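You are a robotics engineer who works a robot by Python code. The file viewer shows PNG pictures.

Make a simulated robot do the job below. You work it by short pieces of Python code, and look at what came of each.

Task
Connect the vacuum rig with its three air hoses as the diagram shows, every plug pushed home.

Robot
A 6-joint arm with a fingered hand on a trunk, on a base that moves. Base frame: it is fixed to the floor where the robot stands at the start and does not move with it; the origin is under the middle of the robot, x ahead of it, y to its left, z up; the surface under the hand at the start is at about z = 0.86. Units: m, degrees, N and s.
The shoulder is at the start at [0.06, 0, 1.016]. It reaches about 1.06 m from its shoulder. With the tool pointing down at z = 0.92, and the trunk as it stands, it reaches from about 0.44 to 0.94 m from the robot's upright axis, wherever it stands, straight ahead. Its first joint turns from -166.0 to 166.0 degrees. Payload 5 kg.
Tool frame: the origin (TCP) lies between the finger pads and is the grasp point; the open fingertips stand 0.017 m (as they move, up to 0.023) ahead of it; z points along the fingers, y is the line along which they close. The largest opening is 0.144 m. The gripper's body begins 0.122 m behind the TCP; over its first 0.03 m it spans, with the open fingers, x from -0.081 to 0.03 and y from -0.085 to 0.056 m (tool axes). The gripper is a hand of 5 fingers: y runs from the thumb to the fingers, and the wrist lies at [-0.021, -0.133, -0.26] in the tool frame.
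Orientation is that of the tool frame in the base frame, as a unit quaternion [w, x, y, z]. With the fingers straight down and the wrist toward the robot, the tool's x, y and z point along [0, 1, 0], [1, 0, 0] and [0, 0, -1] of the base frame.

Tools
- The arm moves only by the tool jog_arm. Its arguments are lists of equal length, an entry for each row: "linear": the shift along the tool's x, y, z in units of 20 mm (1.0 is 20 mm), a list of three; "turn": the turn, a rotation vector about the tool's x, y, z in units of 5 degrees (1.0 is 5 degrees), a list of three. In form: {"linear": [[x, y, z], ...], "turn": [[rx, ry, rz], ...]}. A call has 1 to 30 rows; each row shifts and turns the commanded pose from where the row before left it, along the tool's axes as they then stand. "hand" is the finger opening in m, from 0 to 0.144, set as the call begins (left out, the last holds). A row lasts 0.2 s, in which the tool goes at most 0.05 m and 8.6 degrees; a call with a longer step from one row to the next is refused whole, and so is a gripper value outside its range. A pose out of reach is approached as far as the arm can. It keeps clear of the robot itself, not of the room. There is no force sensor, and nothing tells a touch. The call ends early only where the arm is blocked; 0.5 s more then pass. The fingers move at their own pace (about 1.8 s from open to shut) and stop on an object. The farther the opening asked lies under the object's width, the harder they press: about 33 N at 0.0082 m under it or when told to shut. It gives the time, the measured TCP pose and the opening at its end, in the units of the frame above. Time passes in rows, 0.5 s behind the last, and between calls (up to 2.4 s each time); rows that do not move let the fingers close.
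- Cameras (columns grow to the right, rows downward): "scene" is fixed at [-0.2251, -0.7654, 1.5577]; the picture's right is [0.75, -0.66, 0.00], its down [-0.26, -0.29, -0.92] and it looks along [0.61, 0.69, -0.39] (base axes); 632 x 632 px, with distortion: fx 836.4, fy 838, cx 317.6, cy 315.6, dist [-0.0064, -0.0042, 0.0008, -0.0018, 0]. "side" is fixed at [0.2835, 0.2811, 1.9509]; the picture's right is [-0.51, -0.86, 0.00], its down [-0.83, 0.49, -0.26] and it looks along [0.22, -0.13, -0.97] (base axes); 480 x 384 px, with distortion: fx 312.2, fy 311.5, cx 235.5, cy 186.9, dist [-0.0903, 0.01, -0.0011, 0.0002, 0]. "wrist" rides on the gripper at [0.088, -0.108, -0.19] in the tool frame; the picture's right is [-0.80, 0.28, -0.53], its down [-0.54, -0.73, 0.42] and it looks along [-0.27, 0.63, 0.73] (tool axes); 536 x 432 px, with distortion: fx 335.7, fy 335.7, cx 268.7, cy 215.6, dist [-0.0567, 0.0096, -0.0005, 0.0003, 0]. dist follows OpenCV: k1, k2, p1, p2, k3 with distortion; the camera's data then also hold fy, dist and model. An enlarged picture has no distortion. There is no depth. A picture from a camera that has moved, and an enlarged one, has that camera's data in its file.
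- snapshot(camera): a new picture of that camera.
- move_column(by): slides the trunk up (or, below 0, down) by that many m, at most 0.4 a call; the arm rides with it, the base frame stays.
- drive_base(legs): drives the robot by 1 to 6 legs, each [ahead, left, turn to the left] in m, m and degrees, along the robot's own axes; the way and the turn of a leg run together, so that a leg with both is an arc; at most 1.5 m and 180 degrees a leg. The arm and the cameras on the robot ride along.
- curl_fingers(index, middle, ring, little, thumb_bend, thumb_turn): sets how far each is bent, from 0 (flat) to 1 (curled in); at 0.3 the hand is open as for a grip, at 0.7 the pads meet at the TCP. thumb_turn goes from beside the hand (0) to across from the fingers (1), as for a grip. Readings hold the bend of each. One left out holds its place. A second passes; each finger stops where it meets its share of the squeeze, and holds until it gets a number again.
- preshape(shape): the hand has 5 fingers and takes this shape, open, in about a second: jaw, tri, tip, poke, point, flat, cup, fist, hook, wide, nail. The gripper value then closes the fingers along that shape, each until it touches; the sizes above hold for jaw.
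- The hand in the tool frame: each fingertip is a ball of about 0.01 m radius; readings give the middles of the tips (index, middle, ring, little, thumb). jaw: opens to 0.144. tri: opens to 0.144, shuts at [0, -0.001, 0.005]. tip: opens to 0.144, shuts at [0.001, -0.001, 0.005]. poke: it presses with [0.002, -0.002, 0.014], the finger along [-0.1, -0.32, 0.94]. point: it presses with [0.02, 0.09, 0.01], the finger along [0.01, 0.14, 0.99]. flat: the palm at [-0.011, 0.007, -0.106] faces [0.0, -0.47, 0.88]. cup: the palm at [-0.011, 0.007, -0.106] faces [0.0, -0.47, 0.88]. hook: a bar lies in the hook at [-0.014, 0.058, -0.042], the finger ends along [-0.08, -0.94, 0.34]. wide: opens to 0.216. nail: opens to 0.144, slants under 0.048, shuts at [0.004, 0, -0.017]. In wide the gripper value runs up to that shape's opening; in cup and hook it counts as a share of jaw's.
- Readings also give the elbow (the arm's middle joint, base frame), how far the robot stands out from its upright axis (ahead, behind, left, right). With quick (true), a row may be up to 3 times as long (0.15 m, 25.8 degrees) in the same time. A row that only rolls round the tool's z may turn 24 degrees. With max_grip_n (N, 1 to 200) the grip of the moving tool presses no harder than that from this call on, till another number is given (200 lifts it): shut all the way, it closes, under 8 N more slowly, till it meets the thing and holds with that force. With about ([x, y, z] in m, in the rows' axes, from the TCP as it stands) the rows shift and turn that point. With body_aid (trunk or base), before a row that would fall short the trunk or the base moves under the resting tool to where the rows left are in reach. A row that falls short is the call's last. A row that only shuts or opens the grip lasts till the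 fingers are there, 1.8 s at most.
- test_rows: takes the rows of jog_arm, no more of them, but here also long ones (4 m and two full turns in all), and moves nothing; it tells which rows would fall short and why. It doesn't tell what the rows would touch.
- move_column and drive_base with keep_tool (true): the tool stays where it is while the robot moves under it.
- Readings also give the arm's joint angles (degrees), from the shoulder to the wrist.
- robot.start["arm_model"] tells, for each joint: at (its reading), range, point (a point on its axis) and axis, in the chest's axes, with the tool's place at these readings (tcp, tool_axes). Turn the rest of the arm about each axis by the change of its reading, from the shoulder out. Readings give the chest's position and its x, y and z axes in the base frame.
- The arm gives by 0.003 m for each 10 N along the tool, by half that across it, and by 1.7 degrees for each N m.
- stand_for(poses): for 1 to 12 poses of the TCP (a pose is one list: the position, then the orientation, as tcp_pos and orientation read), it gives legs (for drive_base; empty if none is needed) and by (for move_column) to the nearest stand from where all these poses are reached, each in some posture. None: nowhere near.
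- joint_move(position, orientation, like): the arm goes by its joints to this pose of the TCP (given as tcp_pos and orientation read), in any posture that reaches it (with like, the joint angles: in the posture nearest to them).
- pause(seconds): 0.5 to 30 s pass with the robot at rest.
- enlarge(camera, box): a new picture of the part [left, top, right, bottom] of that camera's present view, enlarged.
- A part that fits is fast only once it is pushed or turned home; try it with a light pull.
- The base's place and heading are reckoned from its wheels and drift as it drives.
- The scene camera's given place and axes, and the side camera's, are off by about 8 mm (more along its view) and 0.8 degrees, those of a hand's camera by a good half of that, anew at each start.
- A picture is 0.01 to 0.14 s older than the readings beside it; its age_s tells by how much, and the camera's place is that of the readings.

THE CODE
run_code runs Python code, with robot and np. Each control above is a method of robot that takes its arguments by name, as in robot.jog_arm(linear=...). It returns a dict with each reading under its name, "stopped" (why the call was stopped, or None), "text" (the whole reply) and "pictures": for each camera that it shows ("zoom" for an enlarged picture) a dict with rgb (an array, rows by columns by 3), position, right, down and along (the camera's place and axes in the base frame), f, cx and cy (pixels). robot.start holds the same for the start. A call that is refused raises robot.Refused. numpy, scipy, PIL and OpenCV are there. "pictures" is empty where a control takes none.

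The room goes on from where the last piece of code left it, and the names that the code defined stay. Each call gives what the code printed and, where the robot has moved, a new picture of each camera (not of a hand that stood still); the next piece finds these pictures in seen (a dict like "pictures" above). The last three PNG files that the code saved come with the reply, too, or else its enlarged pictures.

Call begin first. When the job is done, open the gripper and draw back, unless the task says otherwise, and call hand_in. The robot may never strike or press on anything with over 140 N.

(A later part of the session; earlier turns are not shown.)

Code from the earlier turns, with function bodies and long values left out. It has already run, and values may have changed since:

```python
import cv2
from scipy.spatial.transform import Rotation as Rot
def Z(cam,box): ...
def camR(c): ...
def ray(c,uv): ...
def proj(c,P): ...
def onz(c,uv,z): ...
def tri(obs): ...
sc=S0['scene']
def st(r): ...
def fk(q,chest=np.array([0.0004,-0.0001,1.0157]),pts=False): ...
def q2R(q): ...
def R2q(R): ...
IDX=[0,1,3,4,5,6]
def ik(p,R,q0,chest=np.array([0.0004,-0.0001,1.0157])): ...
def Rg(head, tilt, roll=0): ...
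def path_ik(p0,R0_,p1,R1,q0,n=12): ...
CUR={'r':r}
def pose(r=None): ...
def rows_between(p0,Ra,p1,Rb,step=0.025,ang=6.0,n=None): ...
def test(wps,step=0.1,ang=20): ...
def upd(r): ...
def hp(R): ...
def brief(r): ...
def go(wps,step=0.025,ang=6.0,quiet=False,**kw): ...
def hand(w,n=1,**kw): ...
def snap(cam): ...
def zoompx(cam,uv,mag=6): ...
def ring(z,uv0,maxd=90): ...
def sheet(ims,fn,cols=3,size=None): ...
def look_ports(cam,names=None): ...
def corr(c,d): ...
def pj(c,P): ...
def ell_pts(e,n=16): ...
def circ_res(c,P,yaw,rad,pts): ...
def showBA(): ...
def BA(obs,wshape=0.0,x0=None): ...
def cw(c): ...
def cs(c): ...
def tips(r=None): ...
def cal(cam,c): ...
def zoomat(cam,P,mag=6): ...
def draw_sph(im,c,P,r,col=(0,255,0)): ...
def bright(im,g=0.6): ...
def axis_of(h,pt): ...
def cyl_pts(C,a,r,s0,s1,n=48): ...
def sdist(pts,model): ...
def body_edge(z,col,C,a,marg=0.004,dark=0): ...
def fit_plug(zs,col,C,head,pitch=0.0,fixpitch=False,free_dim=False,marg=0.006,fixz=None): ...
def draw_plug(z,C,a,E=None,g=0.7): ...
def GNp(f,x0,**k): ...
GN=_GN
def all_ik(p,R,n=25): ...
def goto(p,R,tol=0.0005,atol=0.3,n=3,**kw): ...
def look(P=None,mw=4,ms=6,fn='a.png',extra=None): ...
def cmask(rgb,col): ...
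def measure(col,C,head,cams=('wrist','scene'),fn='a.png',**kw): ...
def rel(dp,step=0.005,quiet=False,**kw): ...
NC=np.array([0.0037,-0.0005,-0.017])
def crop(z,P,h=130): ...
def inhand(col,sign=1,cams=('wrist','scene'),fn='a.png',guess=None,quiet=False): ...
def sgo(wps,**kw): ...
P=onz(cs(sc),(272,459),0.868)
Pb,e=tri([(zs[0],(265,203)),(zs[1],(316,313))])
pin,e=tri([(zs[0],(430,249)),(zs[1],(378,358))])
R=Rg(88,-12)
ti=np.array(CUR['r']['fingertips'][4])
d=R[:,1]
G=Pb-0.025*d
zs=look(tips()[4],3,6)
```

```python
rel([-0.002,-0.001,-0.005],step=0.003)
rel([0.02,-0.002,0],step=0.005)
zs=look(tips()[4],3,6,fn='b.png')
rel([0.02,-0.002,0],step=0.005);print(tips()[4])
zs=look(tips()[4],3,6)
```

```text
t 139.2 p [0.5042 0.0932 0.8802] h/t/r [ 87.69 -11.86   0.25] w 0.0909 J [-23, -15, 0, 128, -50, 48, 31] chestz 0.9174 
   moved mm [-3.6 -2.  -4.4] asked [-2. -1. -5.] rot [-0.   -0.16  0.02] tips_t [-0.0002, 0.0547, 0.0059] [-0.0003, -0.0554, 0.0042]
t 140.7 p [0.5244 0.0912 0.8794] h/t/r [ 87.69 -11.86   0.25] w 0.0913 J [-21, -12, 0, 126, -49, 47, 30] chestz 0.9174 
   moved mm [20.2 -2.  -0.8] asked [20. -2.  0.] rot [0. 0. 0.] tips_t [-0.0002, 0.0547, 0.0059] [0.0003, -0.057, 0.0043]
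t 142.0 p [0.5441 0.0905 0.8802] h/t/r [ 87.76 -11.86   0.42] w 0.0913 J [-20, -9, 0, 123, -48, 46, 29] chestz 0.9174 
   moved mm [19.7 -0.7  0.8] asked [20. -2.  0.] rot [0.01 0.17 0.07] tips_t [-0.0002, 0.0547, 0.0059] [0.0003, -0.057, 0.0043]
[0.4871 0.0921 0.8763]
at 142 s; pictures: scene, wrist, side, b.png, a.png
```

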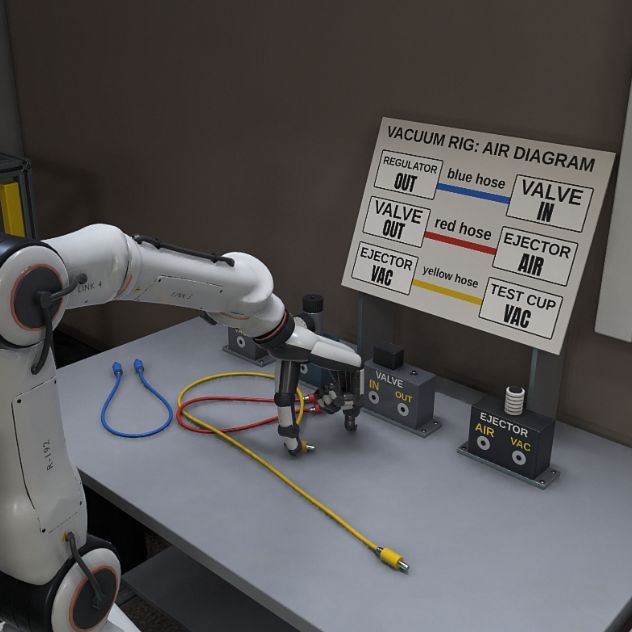

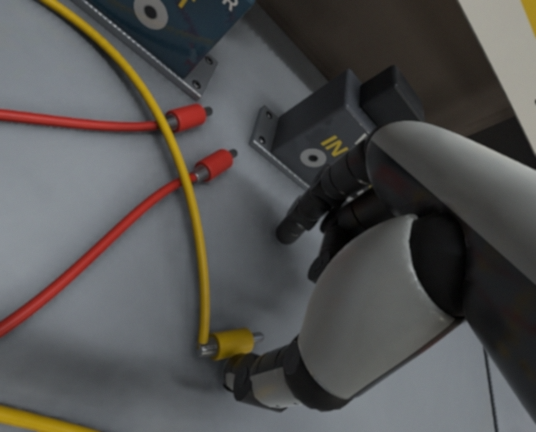

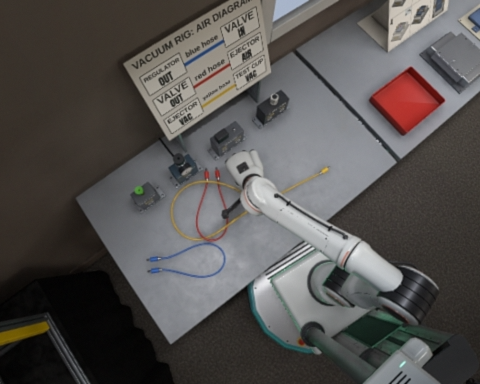

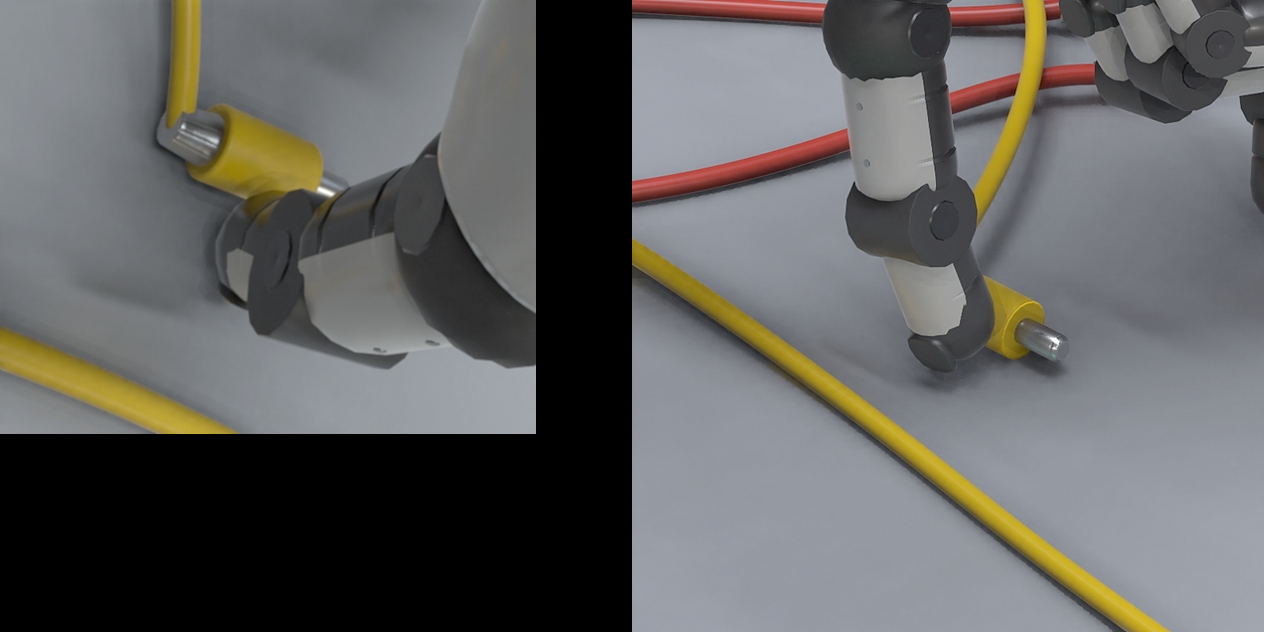

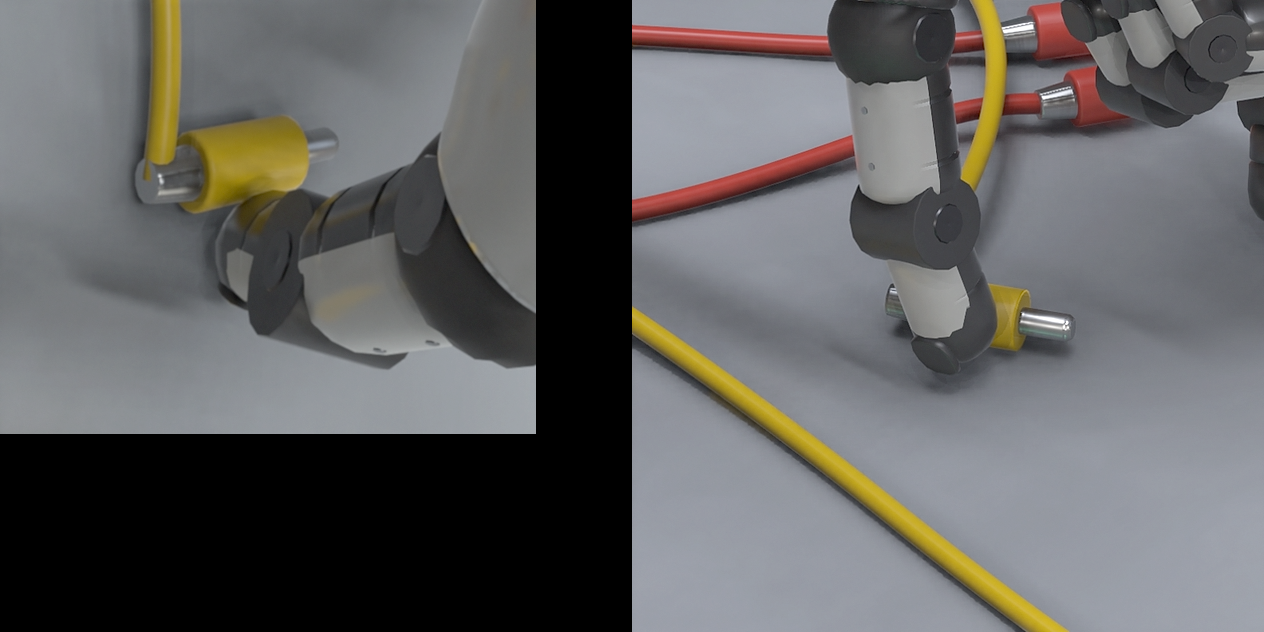

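```python
rel([-0.012,-0.03,0],step=0.008)
rel([0,0,-0.002]);print(tips()[[0,4]])
rel([-0.055,0,0],step=0.008);print(tips()[[0,4]])
rel([0.005,0,0.03],step=0.008)
sgo(((0.53,0.05,0.93),Rg(110,-5)))
z=Z('side',[150,130,350,290])
xb=measure('y',(0.497,0.105,0.8675),-50,fixpitch=True,fn='a.png')
```

```text
t 143.5 p [0.5325 0.0605 0.8794] h/t/r [ 87.68 -11.94   0.33] w 0.0913 J [-16, -12, 0, 126, -46, 44, 25] chestz 0.9174 
   moved mm [-11.6 -30.   -0.8] asked [-12. -30.   0.] rot [-0.09 -0.09 -0.07] tips_t [-0.0002, 0.0547, 0.0059] [0.0003, -0.057, 0.0043]
t 143.9 p [0.5325 0.06   0.8773] h/t/r [ 87.69 -11.86   0.25] w 0.0912 J [-16, -12, 0, 126, -46, 44, 26] chestz 0.9174 
   moved mm [ 0.  -0.5 -2.1] asked [ 0.  0. -2.] rot [ 0.08 -0.08  0.01] tips_t [-0.0002, 0.0547, 0.0059] [0.0003, -0.057, 0.0043]
[[0.5871 0.0564 0.8713]
 [0.4755 0.0617 0.8733]]
t 145.8 p [0.4767 0.0603 0.8776] h/t/r [ 87.71 -11.86   0.09] w 0.0912 J [-19, -21, 0, 134, -47, 47, 27] chestz 0.9174 
   moved mm [-55.8   0.3   0.3] asked [-55.   0.   0.] rot [-0.   -0.16  0.02] tips_t [-0.0002, 0.0547, 0.0059] [0.0003, -0.057, 0.0043]
[[0.5313 0.0567 0.8718]
 [0.4197 0.062  0.8734]]
t 147.0 p [0.4819 0.0591 0.9089] h/t/r [ 87.71 -11.86   0.09] w 0.0906 J [-18, -22, 0, 130, -45, 51, 21] chestz 0.9174 
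   moved mm [ 5.2 -1.2 31.3] asked [ 5.  0. 30.] rot [0. 0. 0.] tips_t [-0.0002, 0.0547, 0.0059] [0.0007, -0.0562, 0.0036]
t 148.4 p [0.531  0.052  0.9284] h/t/r [110.03  -4.87   0.37] w 0.0906 J [-1, -16, 0, 122, 1, 44, -39] chestz 0.9174 
   err mm [ 1.   2.  -1.6] deg [-0.    0.39  0.03]
y C [0.5007 0.1    0.8675] head,pitch [-55.7  -0. ] n [221, 137]
at 148 s; pictures: scene, wrist, side, a.png
```

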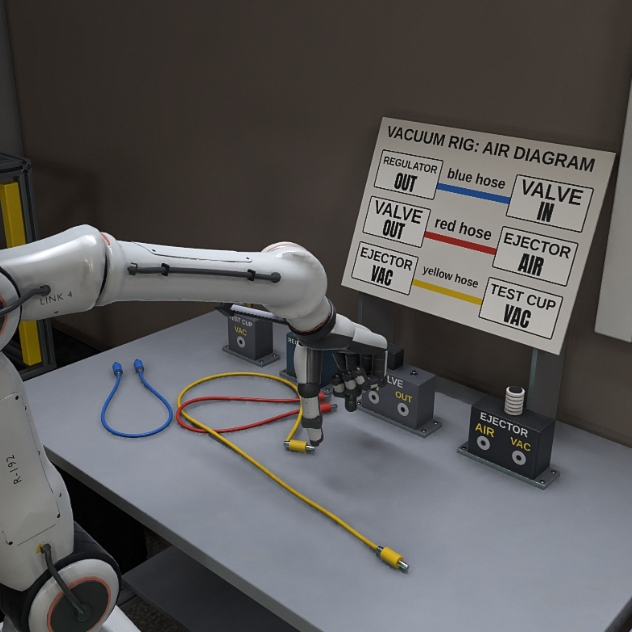

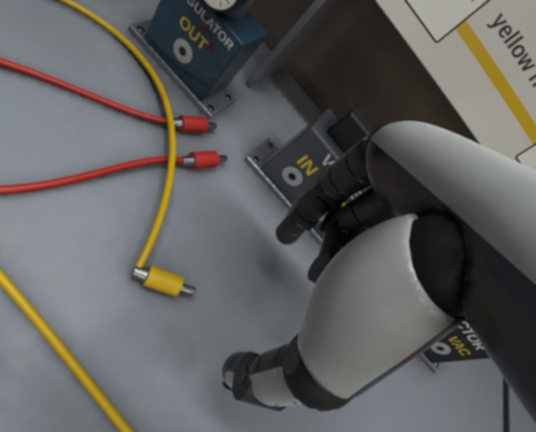

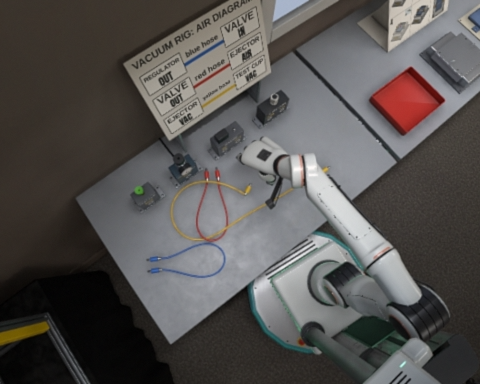

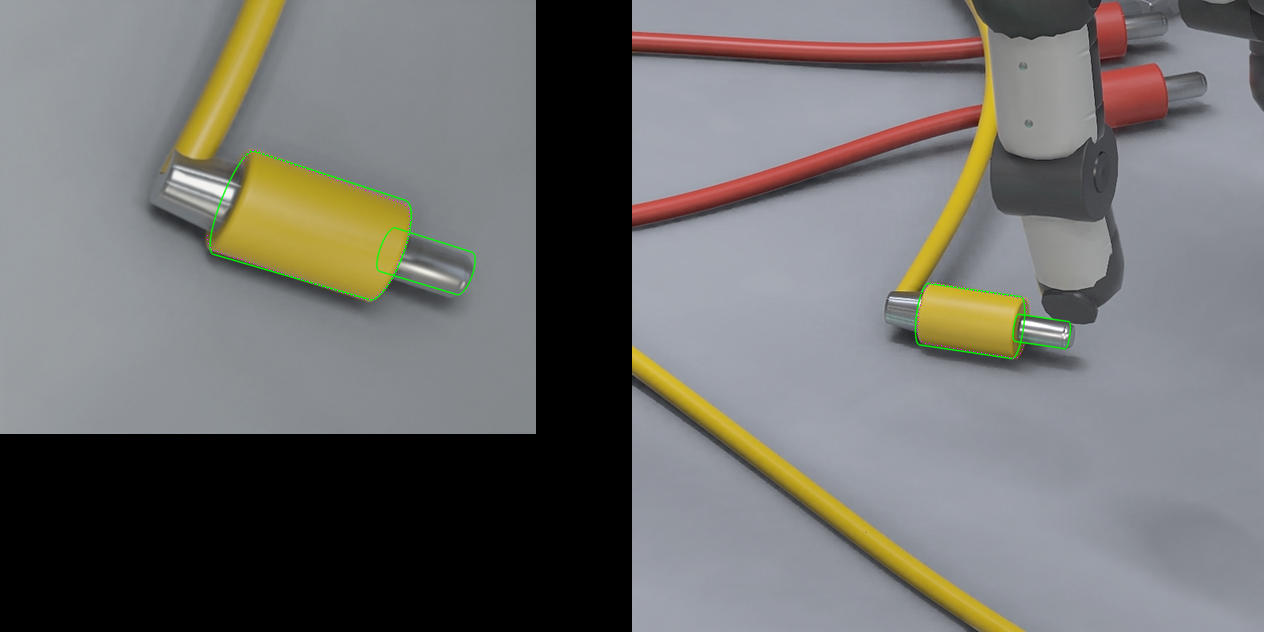

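```python
c=cw(snap('wrist'));a=axis_of(xb[3],0);l=np.array([-a[1],a[0],0])
for uv in [(141,261),(150,243),(159,222),(166,198),(170,170)]:
    P=onz(c,uv,0.868)-xb[:3];print(uv,(P@a*1000).round(0),(P@l*1000).round(0))
for uv in [(30,320),(70,365),(110,415)]:
    P=onz(c,uv,0.863)-xb[:3];print('A',uv,(P@a*1000).round(0),(P@l*1000).round(0))
R=Rg(-56,0);C=xb[:3]+[0,0,0.004]
print(test([((0.53,0.05,0.95),Rg(40,0)),((0.51,0.09,0.95),Rg(-30,0)),(C+[0,0,0.04]-R@NC,R),(C-R@NC,R),((0.52,0.2,0.98),Rg(-30,0)),((0.53,0.4,0.96),Rg(7,0)),((0.61,0.415,0.884),Rg(7,0))],step=0.1,ang=20))
for ch in (0.917,1.0157,1.1):
    q=np.array(CUR['r']['joint angles'],float);chest=np.array([0.0004,0,ch])
    for nm,p,R_ in [('s',(0.53,0.05,0.95),Rg(60,0)),('s',(0.53,0.05,0.95),Rg(10,0)),('g',C-R@NC,R),('m',(0.52,0.2,0.98),Rg(-30,0)),('cup',(0.61,0.415,0.884),Rg(7,0)),('cup15',(0.61,0.415,0.884),Rg(7,15))]:
        def f(x):
            qq=np.zeros(7);qq[IDX]=x;pp,RR=fk(qq,chest);return np.r_[pp-np.array(p),0.3*Rot.from_matrix(RR@R_.T).as_rotvec()]
        x,_,r=GN(f,q[IDX] if nm!='s' else np.array([-20,0,120,-60,60,90.]),eps=1e-4,it=60,tmax=2,lam=1e-2);q[IDX]=x
        print(ch,nm,q.round(0),round(float(r@r),6))
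```

```text
(141, 261) -20.0 9.0
(150, 243) -18.0 25.0
(159, 222) -16.0 44.0
(166, 198) -16.0 67.0
(170, 170) -20.0 95.0
A (30, 320) -71.0 -47.0
A (70, 365) -41.0 -66.0
A (110, 415) -9.0 -90.0
would fall short: row 13, 14, 15, 16, 17, 18 (row 13: joint 5 at its end (1 is at the shoulder); short by 0.018 m and 3.0 degrees; the last pose is in reach with the trunk moved by 0.05 m; with body_aid the robot looks for a place from which the rows are in reach)
fingertips at the last pose, as now bent (base frame): [[0.615, 0.36, 0.879], [0.595, 0.418, 0.952], [0.573, 0.42, 0.963], [0.556, 0.42, 0.973], [0.602, 0.47, 0.881]]
0.917 s [-16. -14.   0. 118. -50.  63.  44.] 0.0
0.917 s [-23.   2.   0. 101. -69. 105.  75.] 0.0
0.917 g [-20.  23.   0.  88. -57. 132. 118.] 0.0
0.917 m [ -33.   26.    0.   66. -109.  180.   58.] 1e-06
0.917 cup [ -47.   65.    0.   15. -123.  180.   28.] 0.000121
0.917 cup15 [ -50.   73.    0.    1. -131.  180.   32.] 0.000676
1.0157 s [-16. -10.   0. 128. -53.  48.  60.] 0.0
1.0157 s [-23.   7.   0. 111. -64.  90.  90.] 0.0
1.0157 g [-20.  29.   0.  94. -46. 114. 131.] 0.0
1.0157 m [-33.  28.   0.  78. -69. 138. 100.] 0.0
1.0157 cup [-47.  65.   0.  29. -84. 141.  71.] 0.0
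1.0157 cup15 [-50.  50.   0.  58. -72. 111. 107.] 0.0
1.1 s [-16.  -2.   0. 134. -64.  38.  79.] 0.0
1.1 s [-23.  13.   0. 116. -62.  79. 102.] 0.0
1.1 g [-20.  36.   0.  96. -40. 101. 138.] 0.0
1.1 m [-33.  31.   0.  84. -58. 121. 114.] 0.0
1.1 cup [-47.  67.   0.  37. -72. 125.  86.] 0.0
1.1 cup15 [-50.  55.   0.  61. -67. 102. 117.] 0.0
at 148 s; pictures: scene, wrist, side
```

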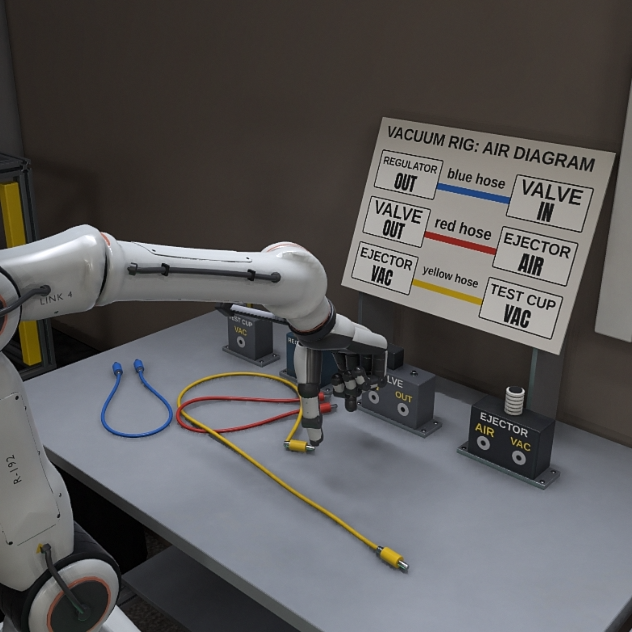

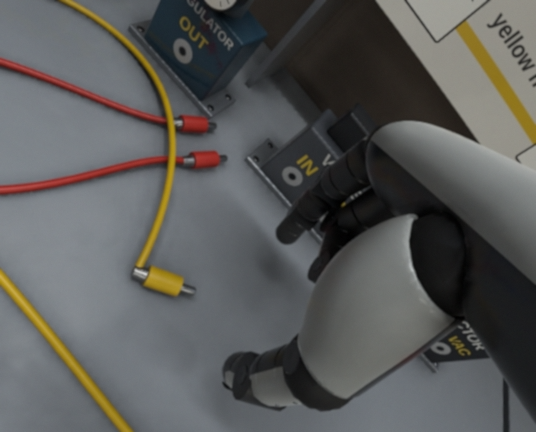

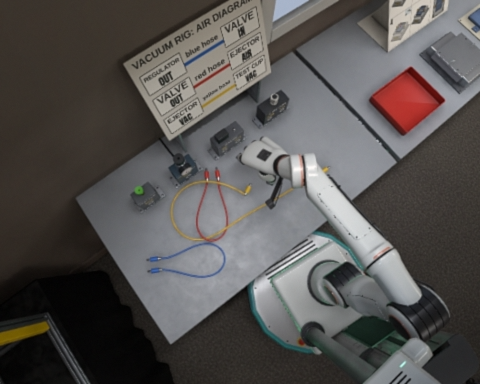

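```python
sgo(((0.53,0.05,0.96),Rg(80,0)))
r=upd(robot.move_column(by=0.15,keep_tool=True));brief(r)
upd(robot.preshape(shape='nail'));hand(0.028,n=2,max_grip_n=3)
sgo([((0.53,0.06,0.95),Rg(20,0)),((0.50,0.10,0.94),Rg(-41,0))])
p,R=pose()
z=zoomat('scene',p+[0,0,0.07],4);im=bright(z['rgb'])
for xt in (0.0,0.01,0.02,0.03):
    a=pj(z,[p+R@[xt,0.03,0.0],p+R@[xt,0.03,-0.16]]);cv2.line(im,tuple(a[0].astype(int).tolist()),tuple(a[1].astype(int).tolist()),(0,255,0),1)
for zt in np.arange(-0.16,0.001,0.02):
    a=pj(z,[p+R@[0.0,0.03,zt],p+R@[0.04,0.03,zt]]);cv2.line(im,tuple(a[0].astype(int).tolist()),tuple(a[1].astype(int).tolist()),(0,255,0),1);cv2.putText(im,'%.2f'%zt,tuple(a[1].astype(int).tolist()),0,0.45,(0,255,0),1)
sheet([im],'a.png',1)
```

```text
t 150.0 p [0.5263 0.0484 0.9604] h/t/r [79.93  0.16  0.01] w 0.0906 J [-9, -18, 0, 120, -29, 51, 13] chestz 0.9174 
   err mm [-3.7 -1.6  0.4] deg [ 0.16 -0.01 -0.07]
t 152.9 p [0.5266 0.0483 0.9606] h/t/r [80.18 -0.09  0.07] w 0.0905 J [-9, -10, 0, 134, -36, 26, 35] chestz 1.0636 
t 156.9 p [0.5278 0.0484 0.9608] h/t/r [80.18 -0.09  0.07] w 0.0276 J [-9, -10, 0, 134, -36, 26, 35] chestz 1.0636 
   tips [0.0034, 0.0235, -0.0163] [0.0034, -0.0243, -0.0178] [0.72, 0.95, 0.97, 0.98, 0.48, 1.0]
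t 162.4 p [0.5    0.1004 0.9398] h/t/r [-41.22   0.11   0.04] w 0.0284 J [-23, 24, 0, 96, -54, 115, 119] chestz 1.0636 
   err mm [ 0.   0.4 -0.2] deg [-0.04 -0.11 -0.22]
at 162 s; pictures: scene, wrist, side, a.png
```

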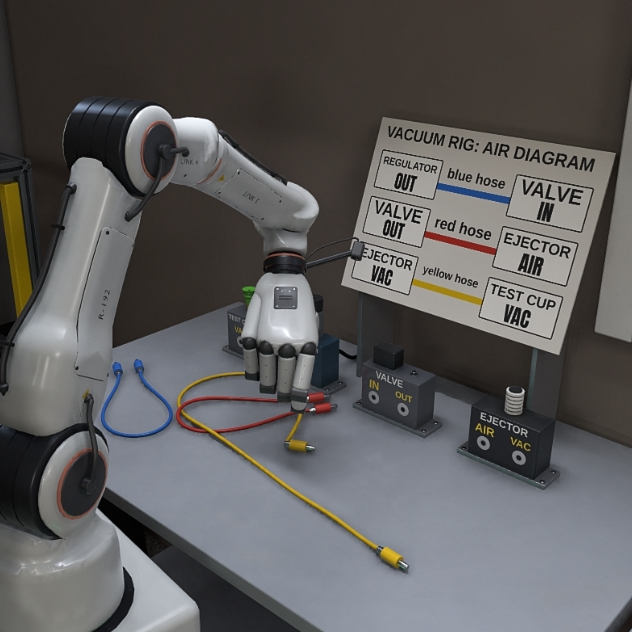

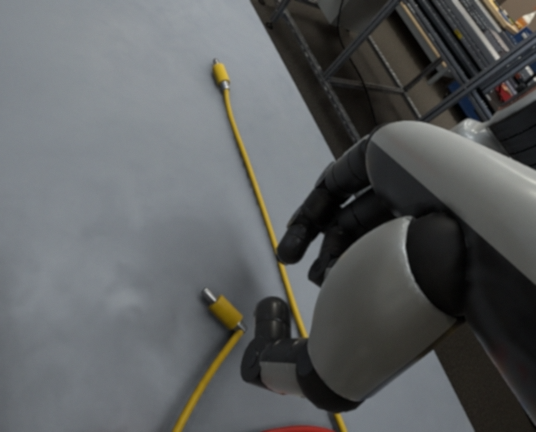

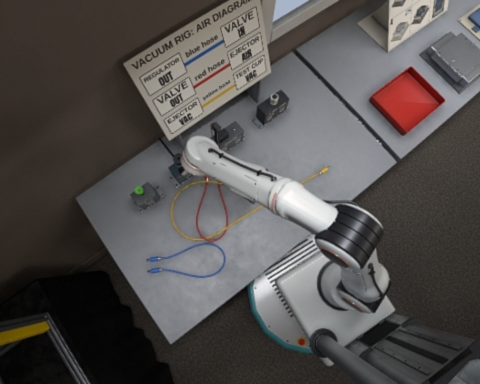

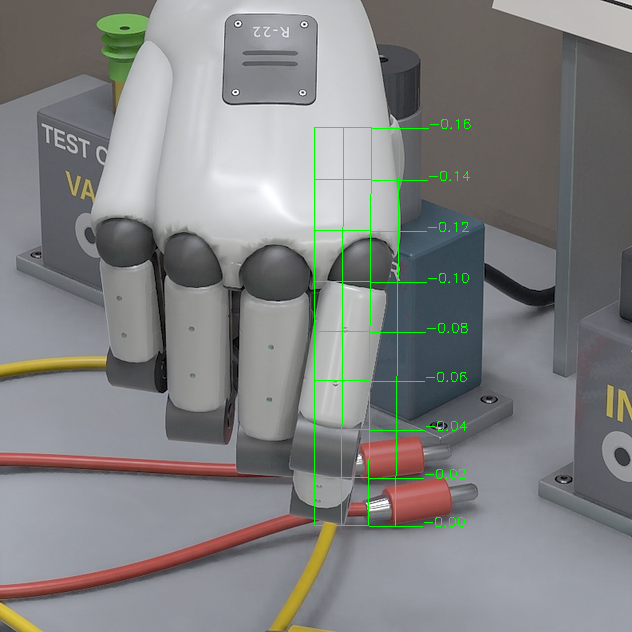

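```python
def land(x,back=0.003,dhead=0.0,rev=False,lat=0.0,roll=0.0):
    h=np.degrees(x[3]);a=axis_of(x[3],0);C=x[:3]-back*a+lat*np.array([-a[1],a[0],0]);C[2]=0.873
    R=Rg(h+dhead+(180 if rev else 0),0,roll)
    t=test([(C+[0,0,0.03]-R@NC,R),(C+[0,0,-0.004]-R@NC,R)],step=0.05,ang=10)
    if not t.startswith('every'): print(t);raise RuntimeError('unreachable')
    goto(C+[0,0,0.03]-R@NC,R,n=1,tol=0.001)
    goto(C+[0,0,0.005]-R@NC,R,n=2,tol=0.0009,atol=0.5,step=0.008)
    z0=(tips()[[0,4],2]).mean()
    rel([0,0,0.8695-z0],step=0.002);print('tips',tips()[[0,4]],'aim',C)
    return C
def close_lift():
    hand(0.0,n=1,max_grip_n=3)
    for k in range(4): rel([0,0,0.002],quiet=True)
    brief(CUR['r']);print('tips',tips()[[0,4]])
    return CUR['r']['gripper_width']>0.009
C=land(xb,0.003,-5)
zs=look(C,5,6)
```

```text
t 164.4 p [0.4961 0.105  0.8848] h/t/r [-60.26   0.2    0.12] w 0.0284 J [-19, 30, 0, 94, -43, 112, 135] chestz 1.0629 
   err mm [-0.7 -0.4 -1.2] deg [-0.12 -0.2   0.44] iters 0
t 166.5 p [0.4958 0.106  0.8599] h/t/r [-60.41  -0.21   0.14] w 0.0284 J [-19, 33, 0, 95, -40, 108, 137] chestz 1.0629 
   err mm [-1.   0.6 -1.1] deg [ 0.26 -0.02  0.28] iters 1
t 167.6 p [0.4969 0.1031 0.854 ] h/t/r [-60.51  -0.31   0.08] w 0.029 J [-19, 33, 0, 95, -40, 107, 138] chestz 1.063 
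   moved mm [ 1.1 -2.9 -5.9] asked [ 0.   0.  -7.4] rot [ 0.06  0.1  -0.1 ] tips_t [0.0032, 0.0242, -0.0162] [0.0034, -0.0243, -0.0178]
tips [[0.4774 0.0883 0.8701]
 [0.5198 0.112  0.8718]] aim [0.499  0.1024 0.873 ]
at 168 s; pictures: scene, wrist, side, a.png
```

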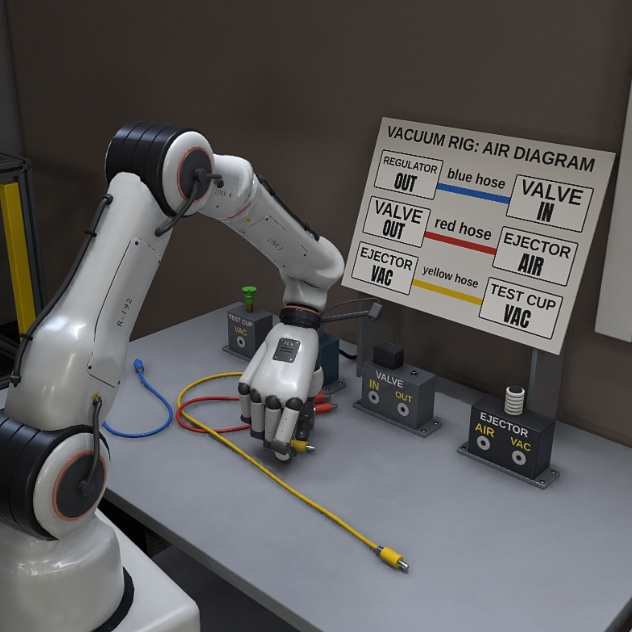

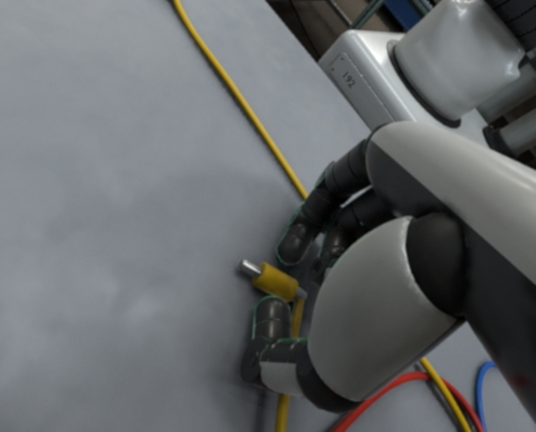

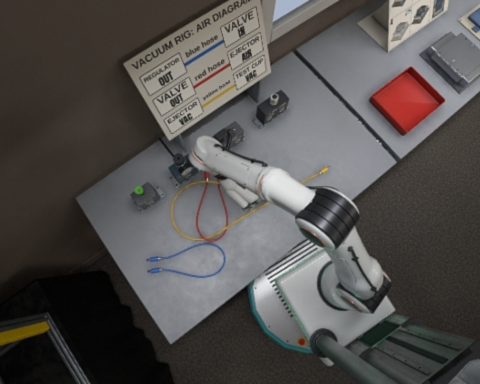

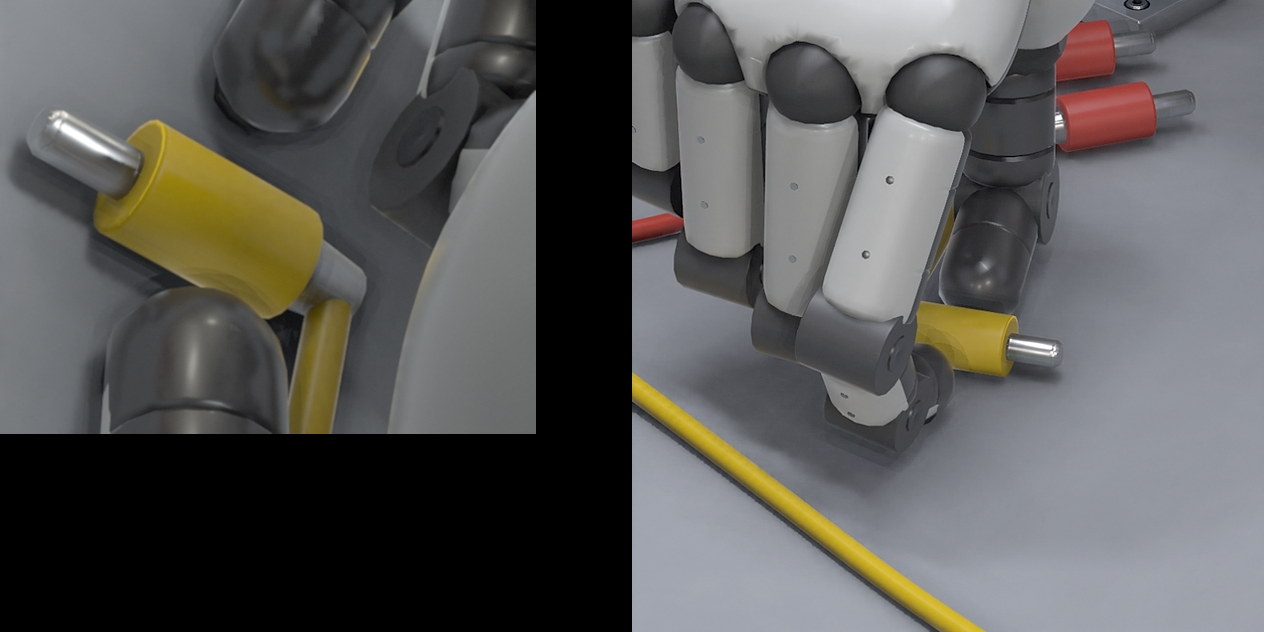

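```python
ok=close_lift();print(ok)
if ok:
    rel([0,0,0.01],step=0.004)
    hand(0.0,n=4,max_grip_n=10)
g=inhand('y',1,fn='a.png')
```

```text
t 168.9 p [0.497  0.1031 0.8543] h/t/r [-60.51  -0.16   0.04] w 0.0122 J [-19, 33, 0, 95, -40, 107, 138] chestz 1.0629 
   tips [0.0041, 0.0153, -0.0156] [0.0029, -0.0189, -0.018] [0.74, 0.94, 0.96, 0.97, 0.52, 1.0]
t 171.2 p [0.4972 0.1043 0.8596] h/t/r [-60.41  -0.21   0.14] w 0.0113 J [-19, 33, 0, 95, -41, 108, 137] chestz 1.0629 
tips [[0.4859 0.0931 0.8751]
 [0.5151 0.111  0.8776]]
True
t 172.1 p [0.4976 0.1049 0.8697] h/t/r [-60.26  -0.21   0.14] w 0.0113 J [-19, 32, 0, 95, -41, 109, 136] chestz 1.0629 
   moved mm [ 0.4  0.6 10.1] asked [ 0.  0. 10.] rot [-0.   -0.    0.16] tips_t [0.0041, 0.0153, -0.0156] [0.0029, -0.0189, -0.018]
t 173.0 p [0.4974 0.1049 0.8694] h/t/r [-60.41  -0.31   0.08] w 0.0098 J [-19, 32, 0, 94, -41, 110, 136] chestz 1.0629 
   tips [0.0039, 0.0145, -0.0165] [0.003, -0.0165, -0.0175] [0.74, 1.0, 1.0, 1.0, 0.52, 1.0]
in hand C_t mm [  6.4  -1.  -13.6] a_t [ 0.998 -0.057 -0.024] world [0.5014 0.0997 0.8829] [-57.1   1.1] n [205, 84]
at 173 s; pictures: scene, wrist, side, a.png
```

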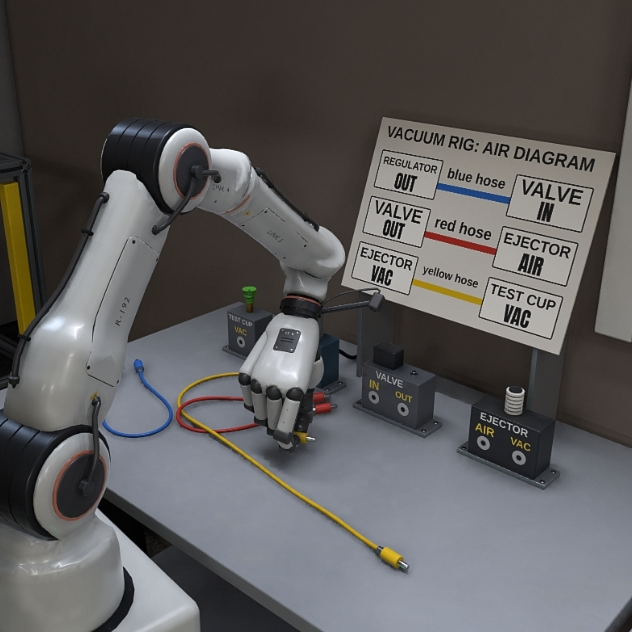

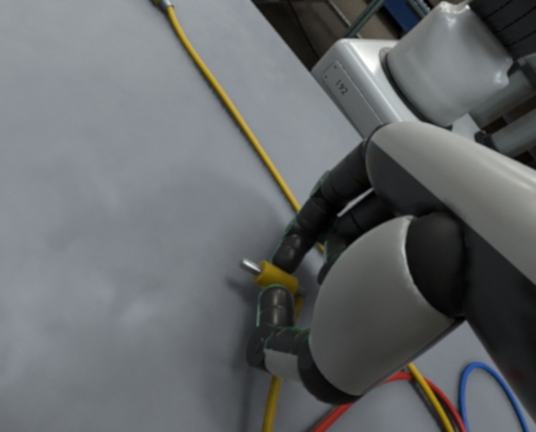

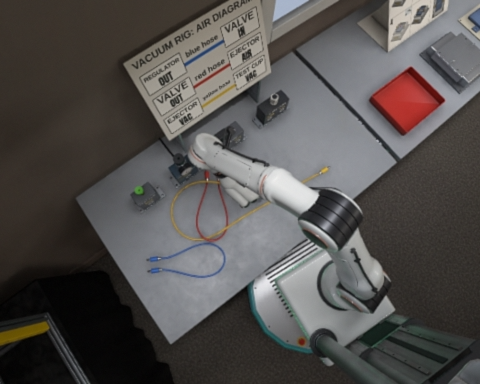

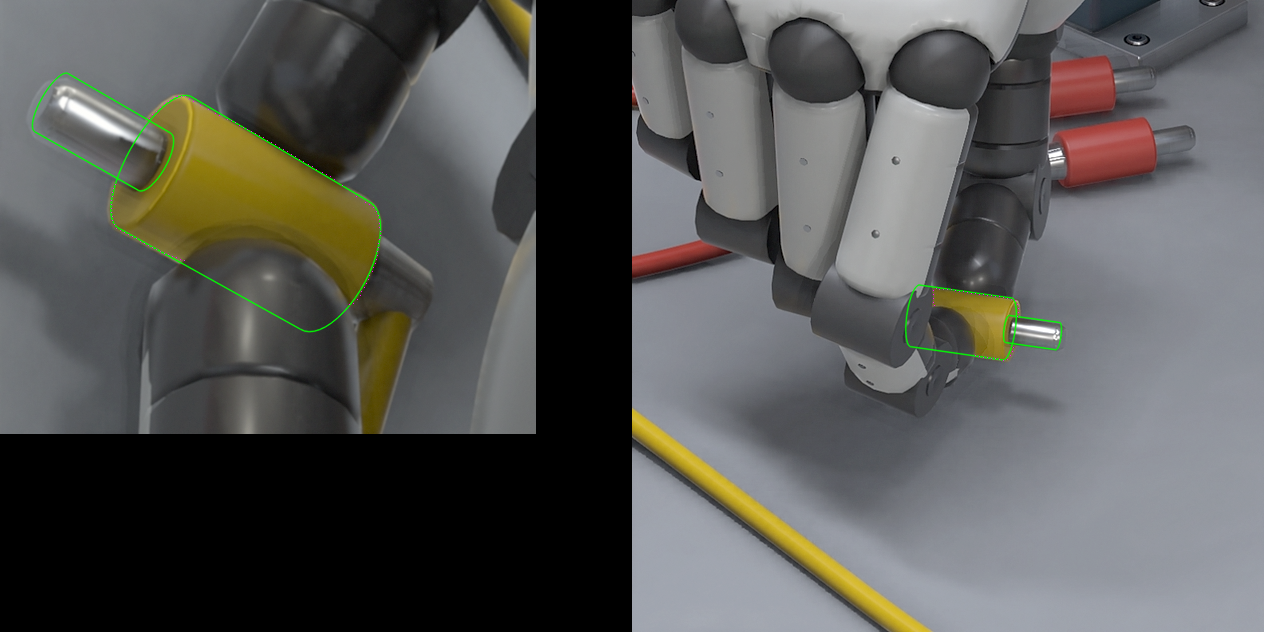

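```python
sgo(((0.49,0.11,0.93),Rg(-45,0)),step=0.01,ang=4)
za=Z('side',[0,264,150,384]);zb=Z('scene',[0,120,150,420])
sheet([bright(za['rgb'],0.5),bright(zb['rgb'],0.5)],'a.png',2)
print({k:v for k,v in za.items() if k!='rgb'},zb['rgb'].shape)
```

```text
t 175.0 p [0.4883 0.1101 0.931 ] h/t/r [-44.82   0.09  -0.21] w 0.0098 J [-24, 24, 0, 97, -51, 115, 124] chestz 1.0629 
   err mm [-1.7  0.1  1. ] deg [-0.21  0.09  0.18]
{'position': array([0.2835, 0.2811, 1.9509]), 'right': array([-0.5106, -0.8598,  0.    ]), 'down': array([-0.83  ,  0.4929, -0.2611]), 'along': array([ 0.2245, -0.1333, -0.9653]), 'f': 854.2, 'cx': 714.5, 'cy': -214.5, 'age_s': 0.049} (632, 632, 3)
at 175 s; pictures: scene, wrist, side, a.png
```

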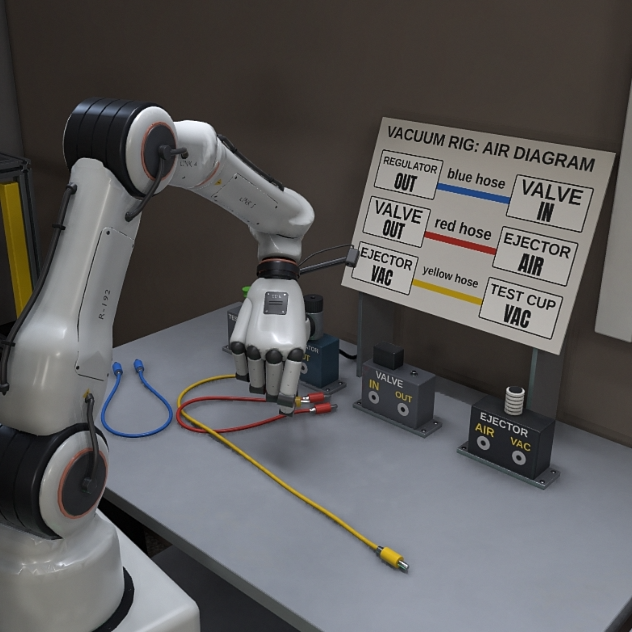

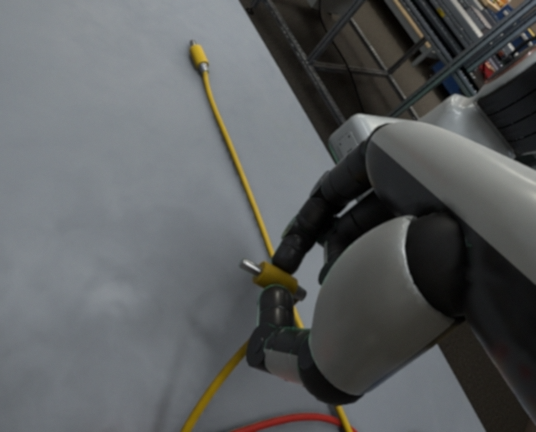

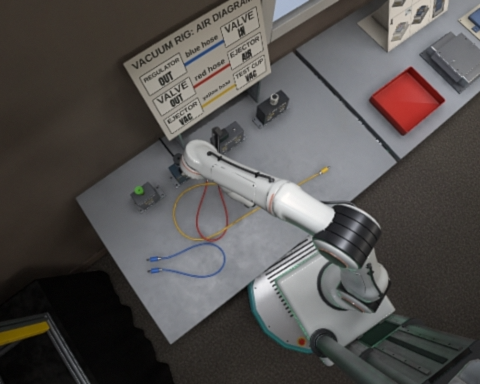

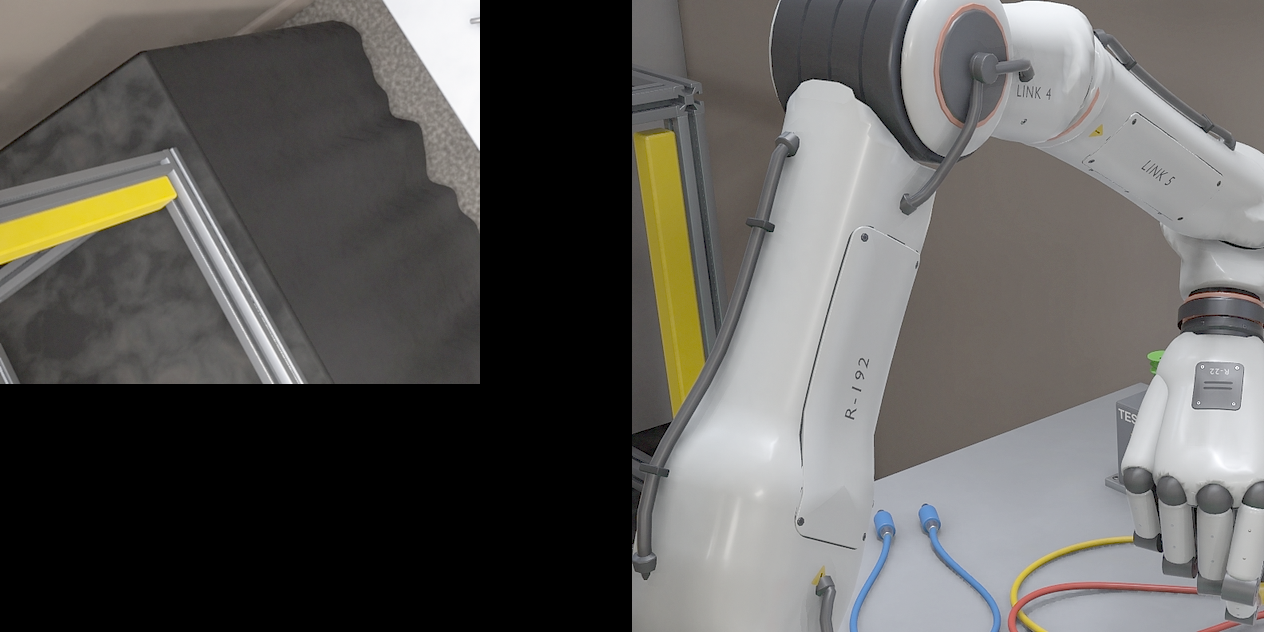

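```python
sgo([((0.48,0.17,1.0),Rg(-20,0)),((0.48,0.30,1.01),Rg(10,0))],step=0.012,ang=4)
z=Z('side',[100,130,300,290])
```

```text
t 179.1 p [0.4817 0.3022 1.0103] h/t/r [ 9.87  0.45 -0.15] w 0.0097 J [-49, 22, 0, 88, -67, 116, 95] chestz 1.0631 
   err mm [1.7 2.2 0.3] deg [-0.07 -0.47 -0.13]
at 179 s; pictures: scene, wrist, side, 461_zoom.png
```

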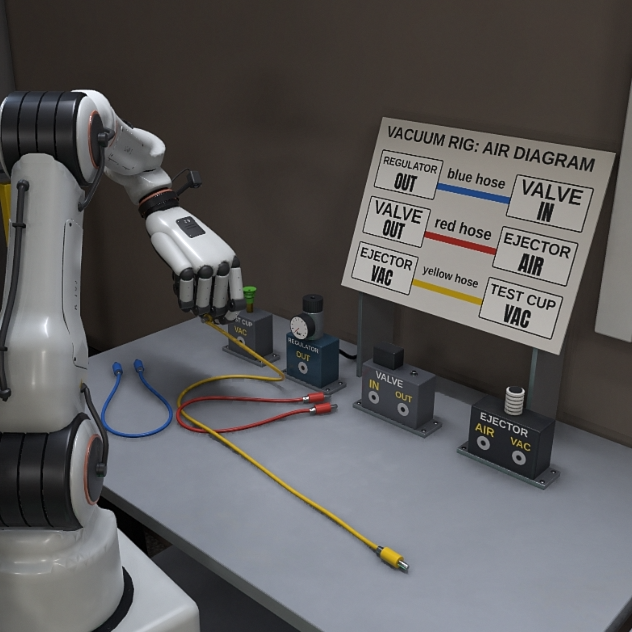

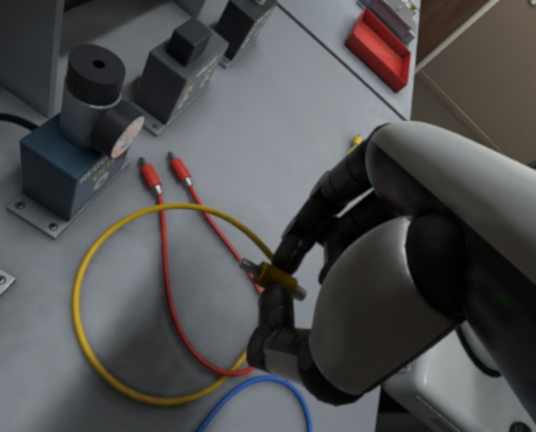

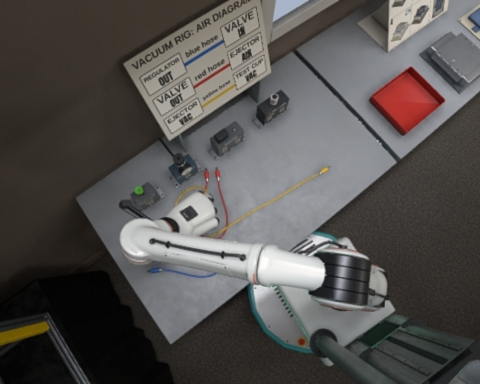

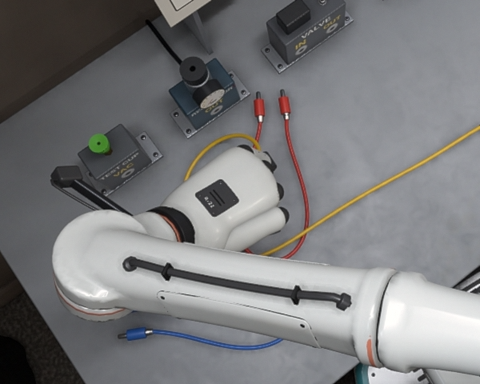

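```python
sgo([((0.50,0.32,1.12),Rg(35,0)),((0.52,0.42,1.19),Rg(70,0))],step=0.012,ang=4)
z=Z('scene',[120,160,400,440])
```

```text
t 183.9 p [0.5207 0.4184 1.1897] h/t/r [69.8  -0.12  0.23] w 0.0097 J [-53, 17, 0, 69, -66, 100, 44] chestz 1.0631 
   err mm [ 0.7 -1.6 -0.3] deg [-0.04  0.25 -0.2 ]
at 184 s; pictures: scene, wrist, side, 465_zoom.png
```

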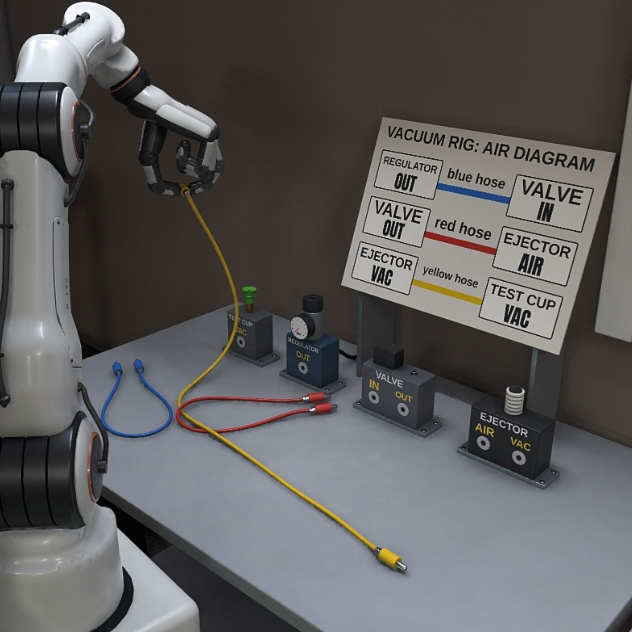

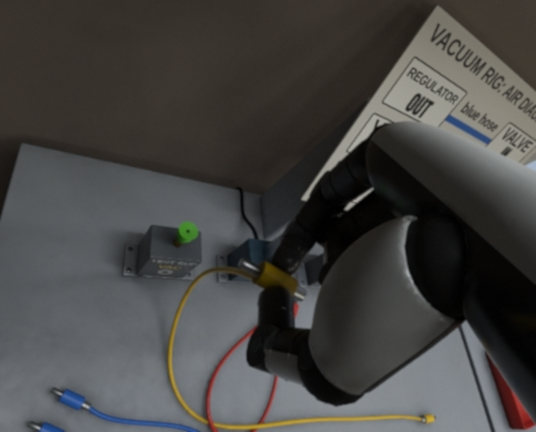

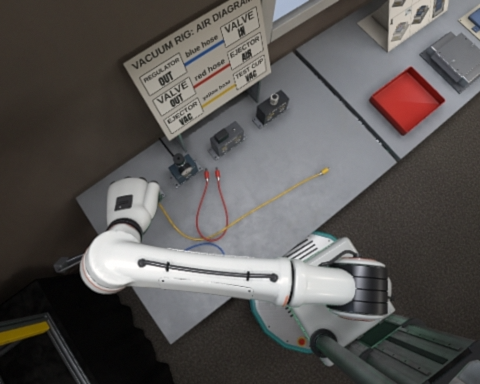

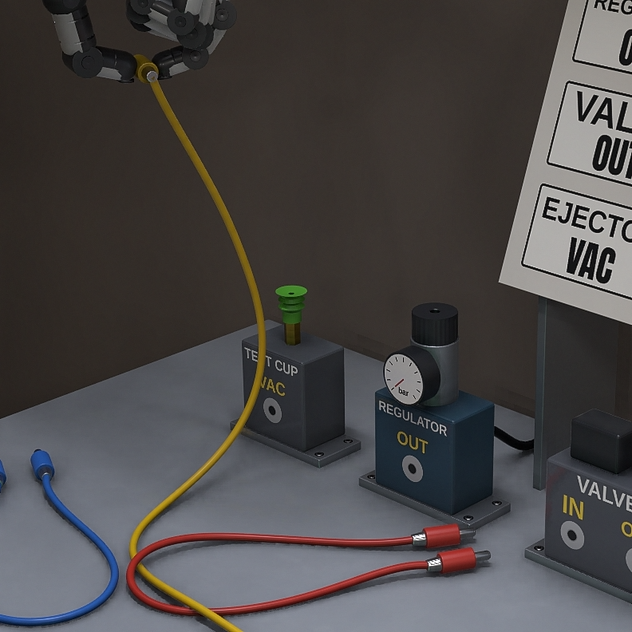

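```python
sgo([((0.56,0.56,1.16),Rg(85,0)),((0.57,0.66,1.08),Rg(95,0))],step=0.012,ang=4)
z=Z('scene',[80,160,360,440])
```

```text
NOT MOVED: would fall short: row 6 (row 6: the arm is stretched; short by 0.028 m and 2.0 degrees; the last pose is in reach with the trunk moved by 0.05 m; with body_aid the robot looks for a place from which the rows are in reach)
fingertips at the last pose, as now bent (base frame): [[0.583, 0.664, 1.096], [0.567, 0.647, 1.163], [0.567, 0.624, 1.173], [0.567, 0.606, 1.18], [0.552, 0.661, 1.098]]
Traceback (most recent call last):
  File "code51", line 2, in <module>
    sgo([((0.56,0.56,1.16),Rg(85,0)),((0.57,0.66,1.08),Rg(95,0))],step=0.012,ang=4)
    ~~~^^^^^^^^^^^^^^^^^^^^^^^^^^^^^^^^^^^^^^^^^^^^^^^^^^^^^^^^^^^^^^^^^^^^^^^^^^^^
  File "code35", line 6, in sgo
    print('NOT MOVED:',t);raise SystemExit if False else RuntimeError('unreachable')
                          ^^^^^^^^^^^^^^^^^^^^^^^^^^^^^^^^^^^^^^^^^^^^^^^^^^^^^^^^^^
RuntimeError: unreachable
at 184 s; pictures: scene, wrist, side
```

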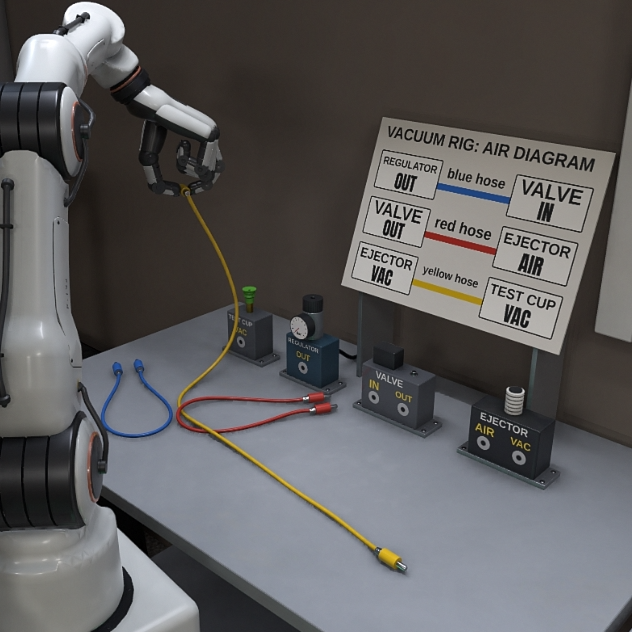

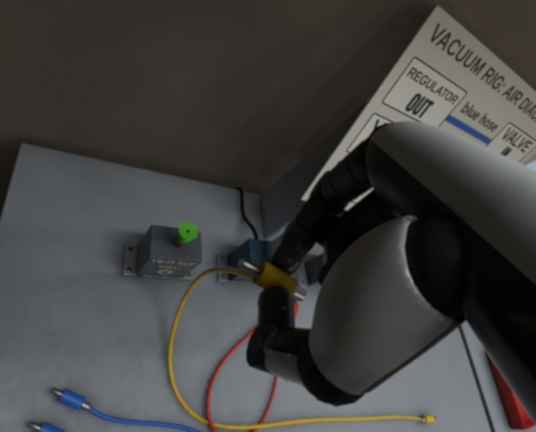

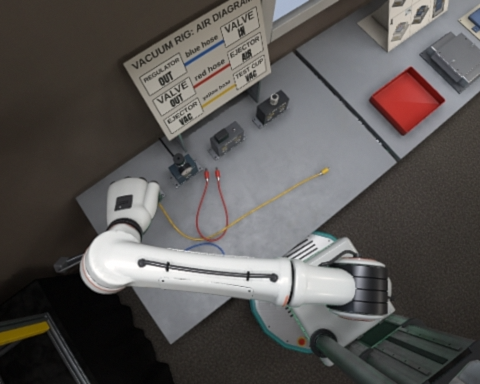

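```python
sgo([((0.55,0.55,1.16),Rg(75,15,10)),((0.57,0.66,1.08),Rg(75,25,15))],step=0.012,ang=4)
z=Z('scene',[80,160,360,440])
```

```text
t 190.1 p [0.5694 0.6602 1.08  ] h/t/r [74.97 25.04 15.18] w 0.0097 J [-53, 44, 0, 45, -36, 75, 62] chestz 1.0636 
   err mm [-0.6  0.2  0. ] deg [ 0.08  0.16 -0.04]
at 190 s; pictures: scene, wrist, side, 471_zoom.png
```

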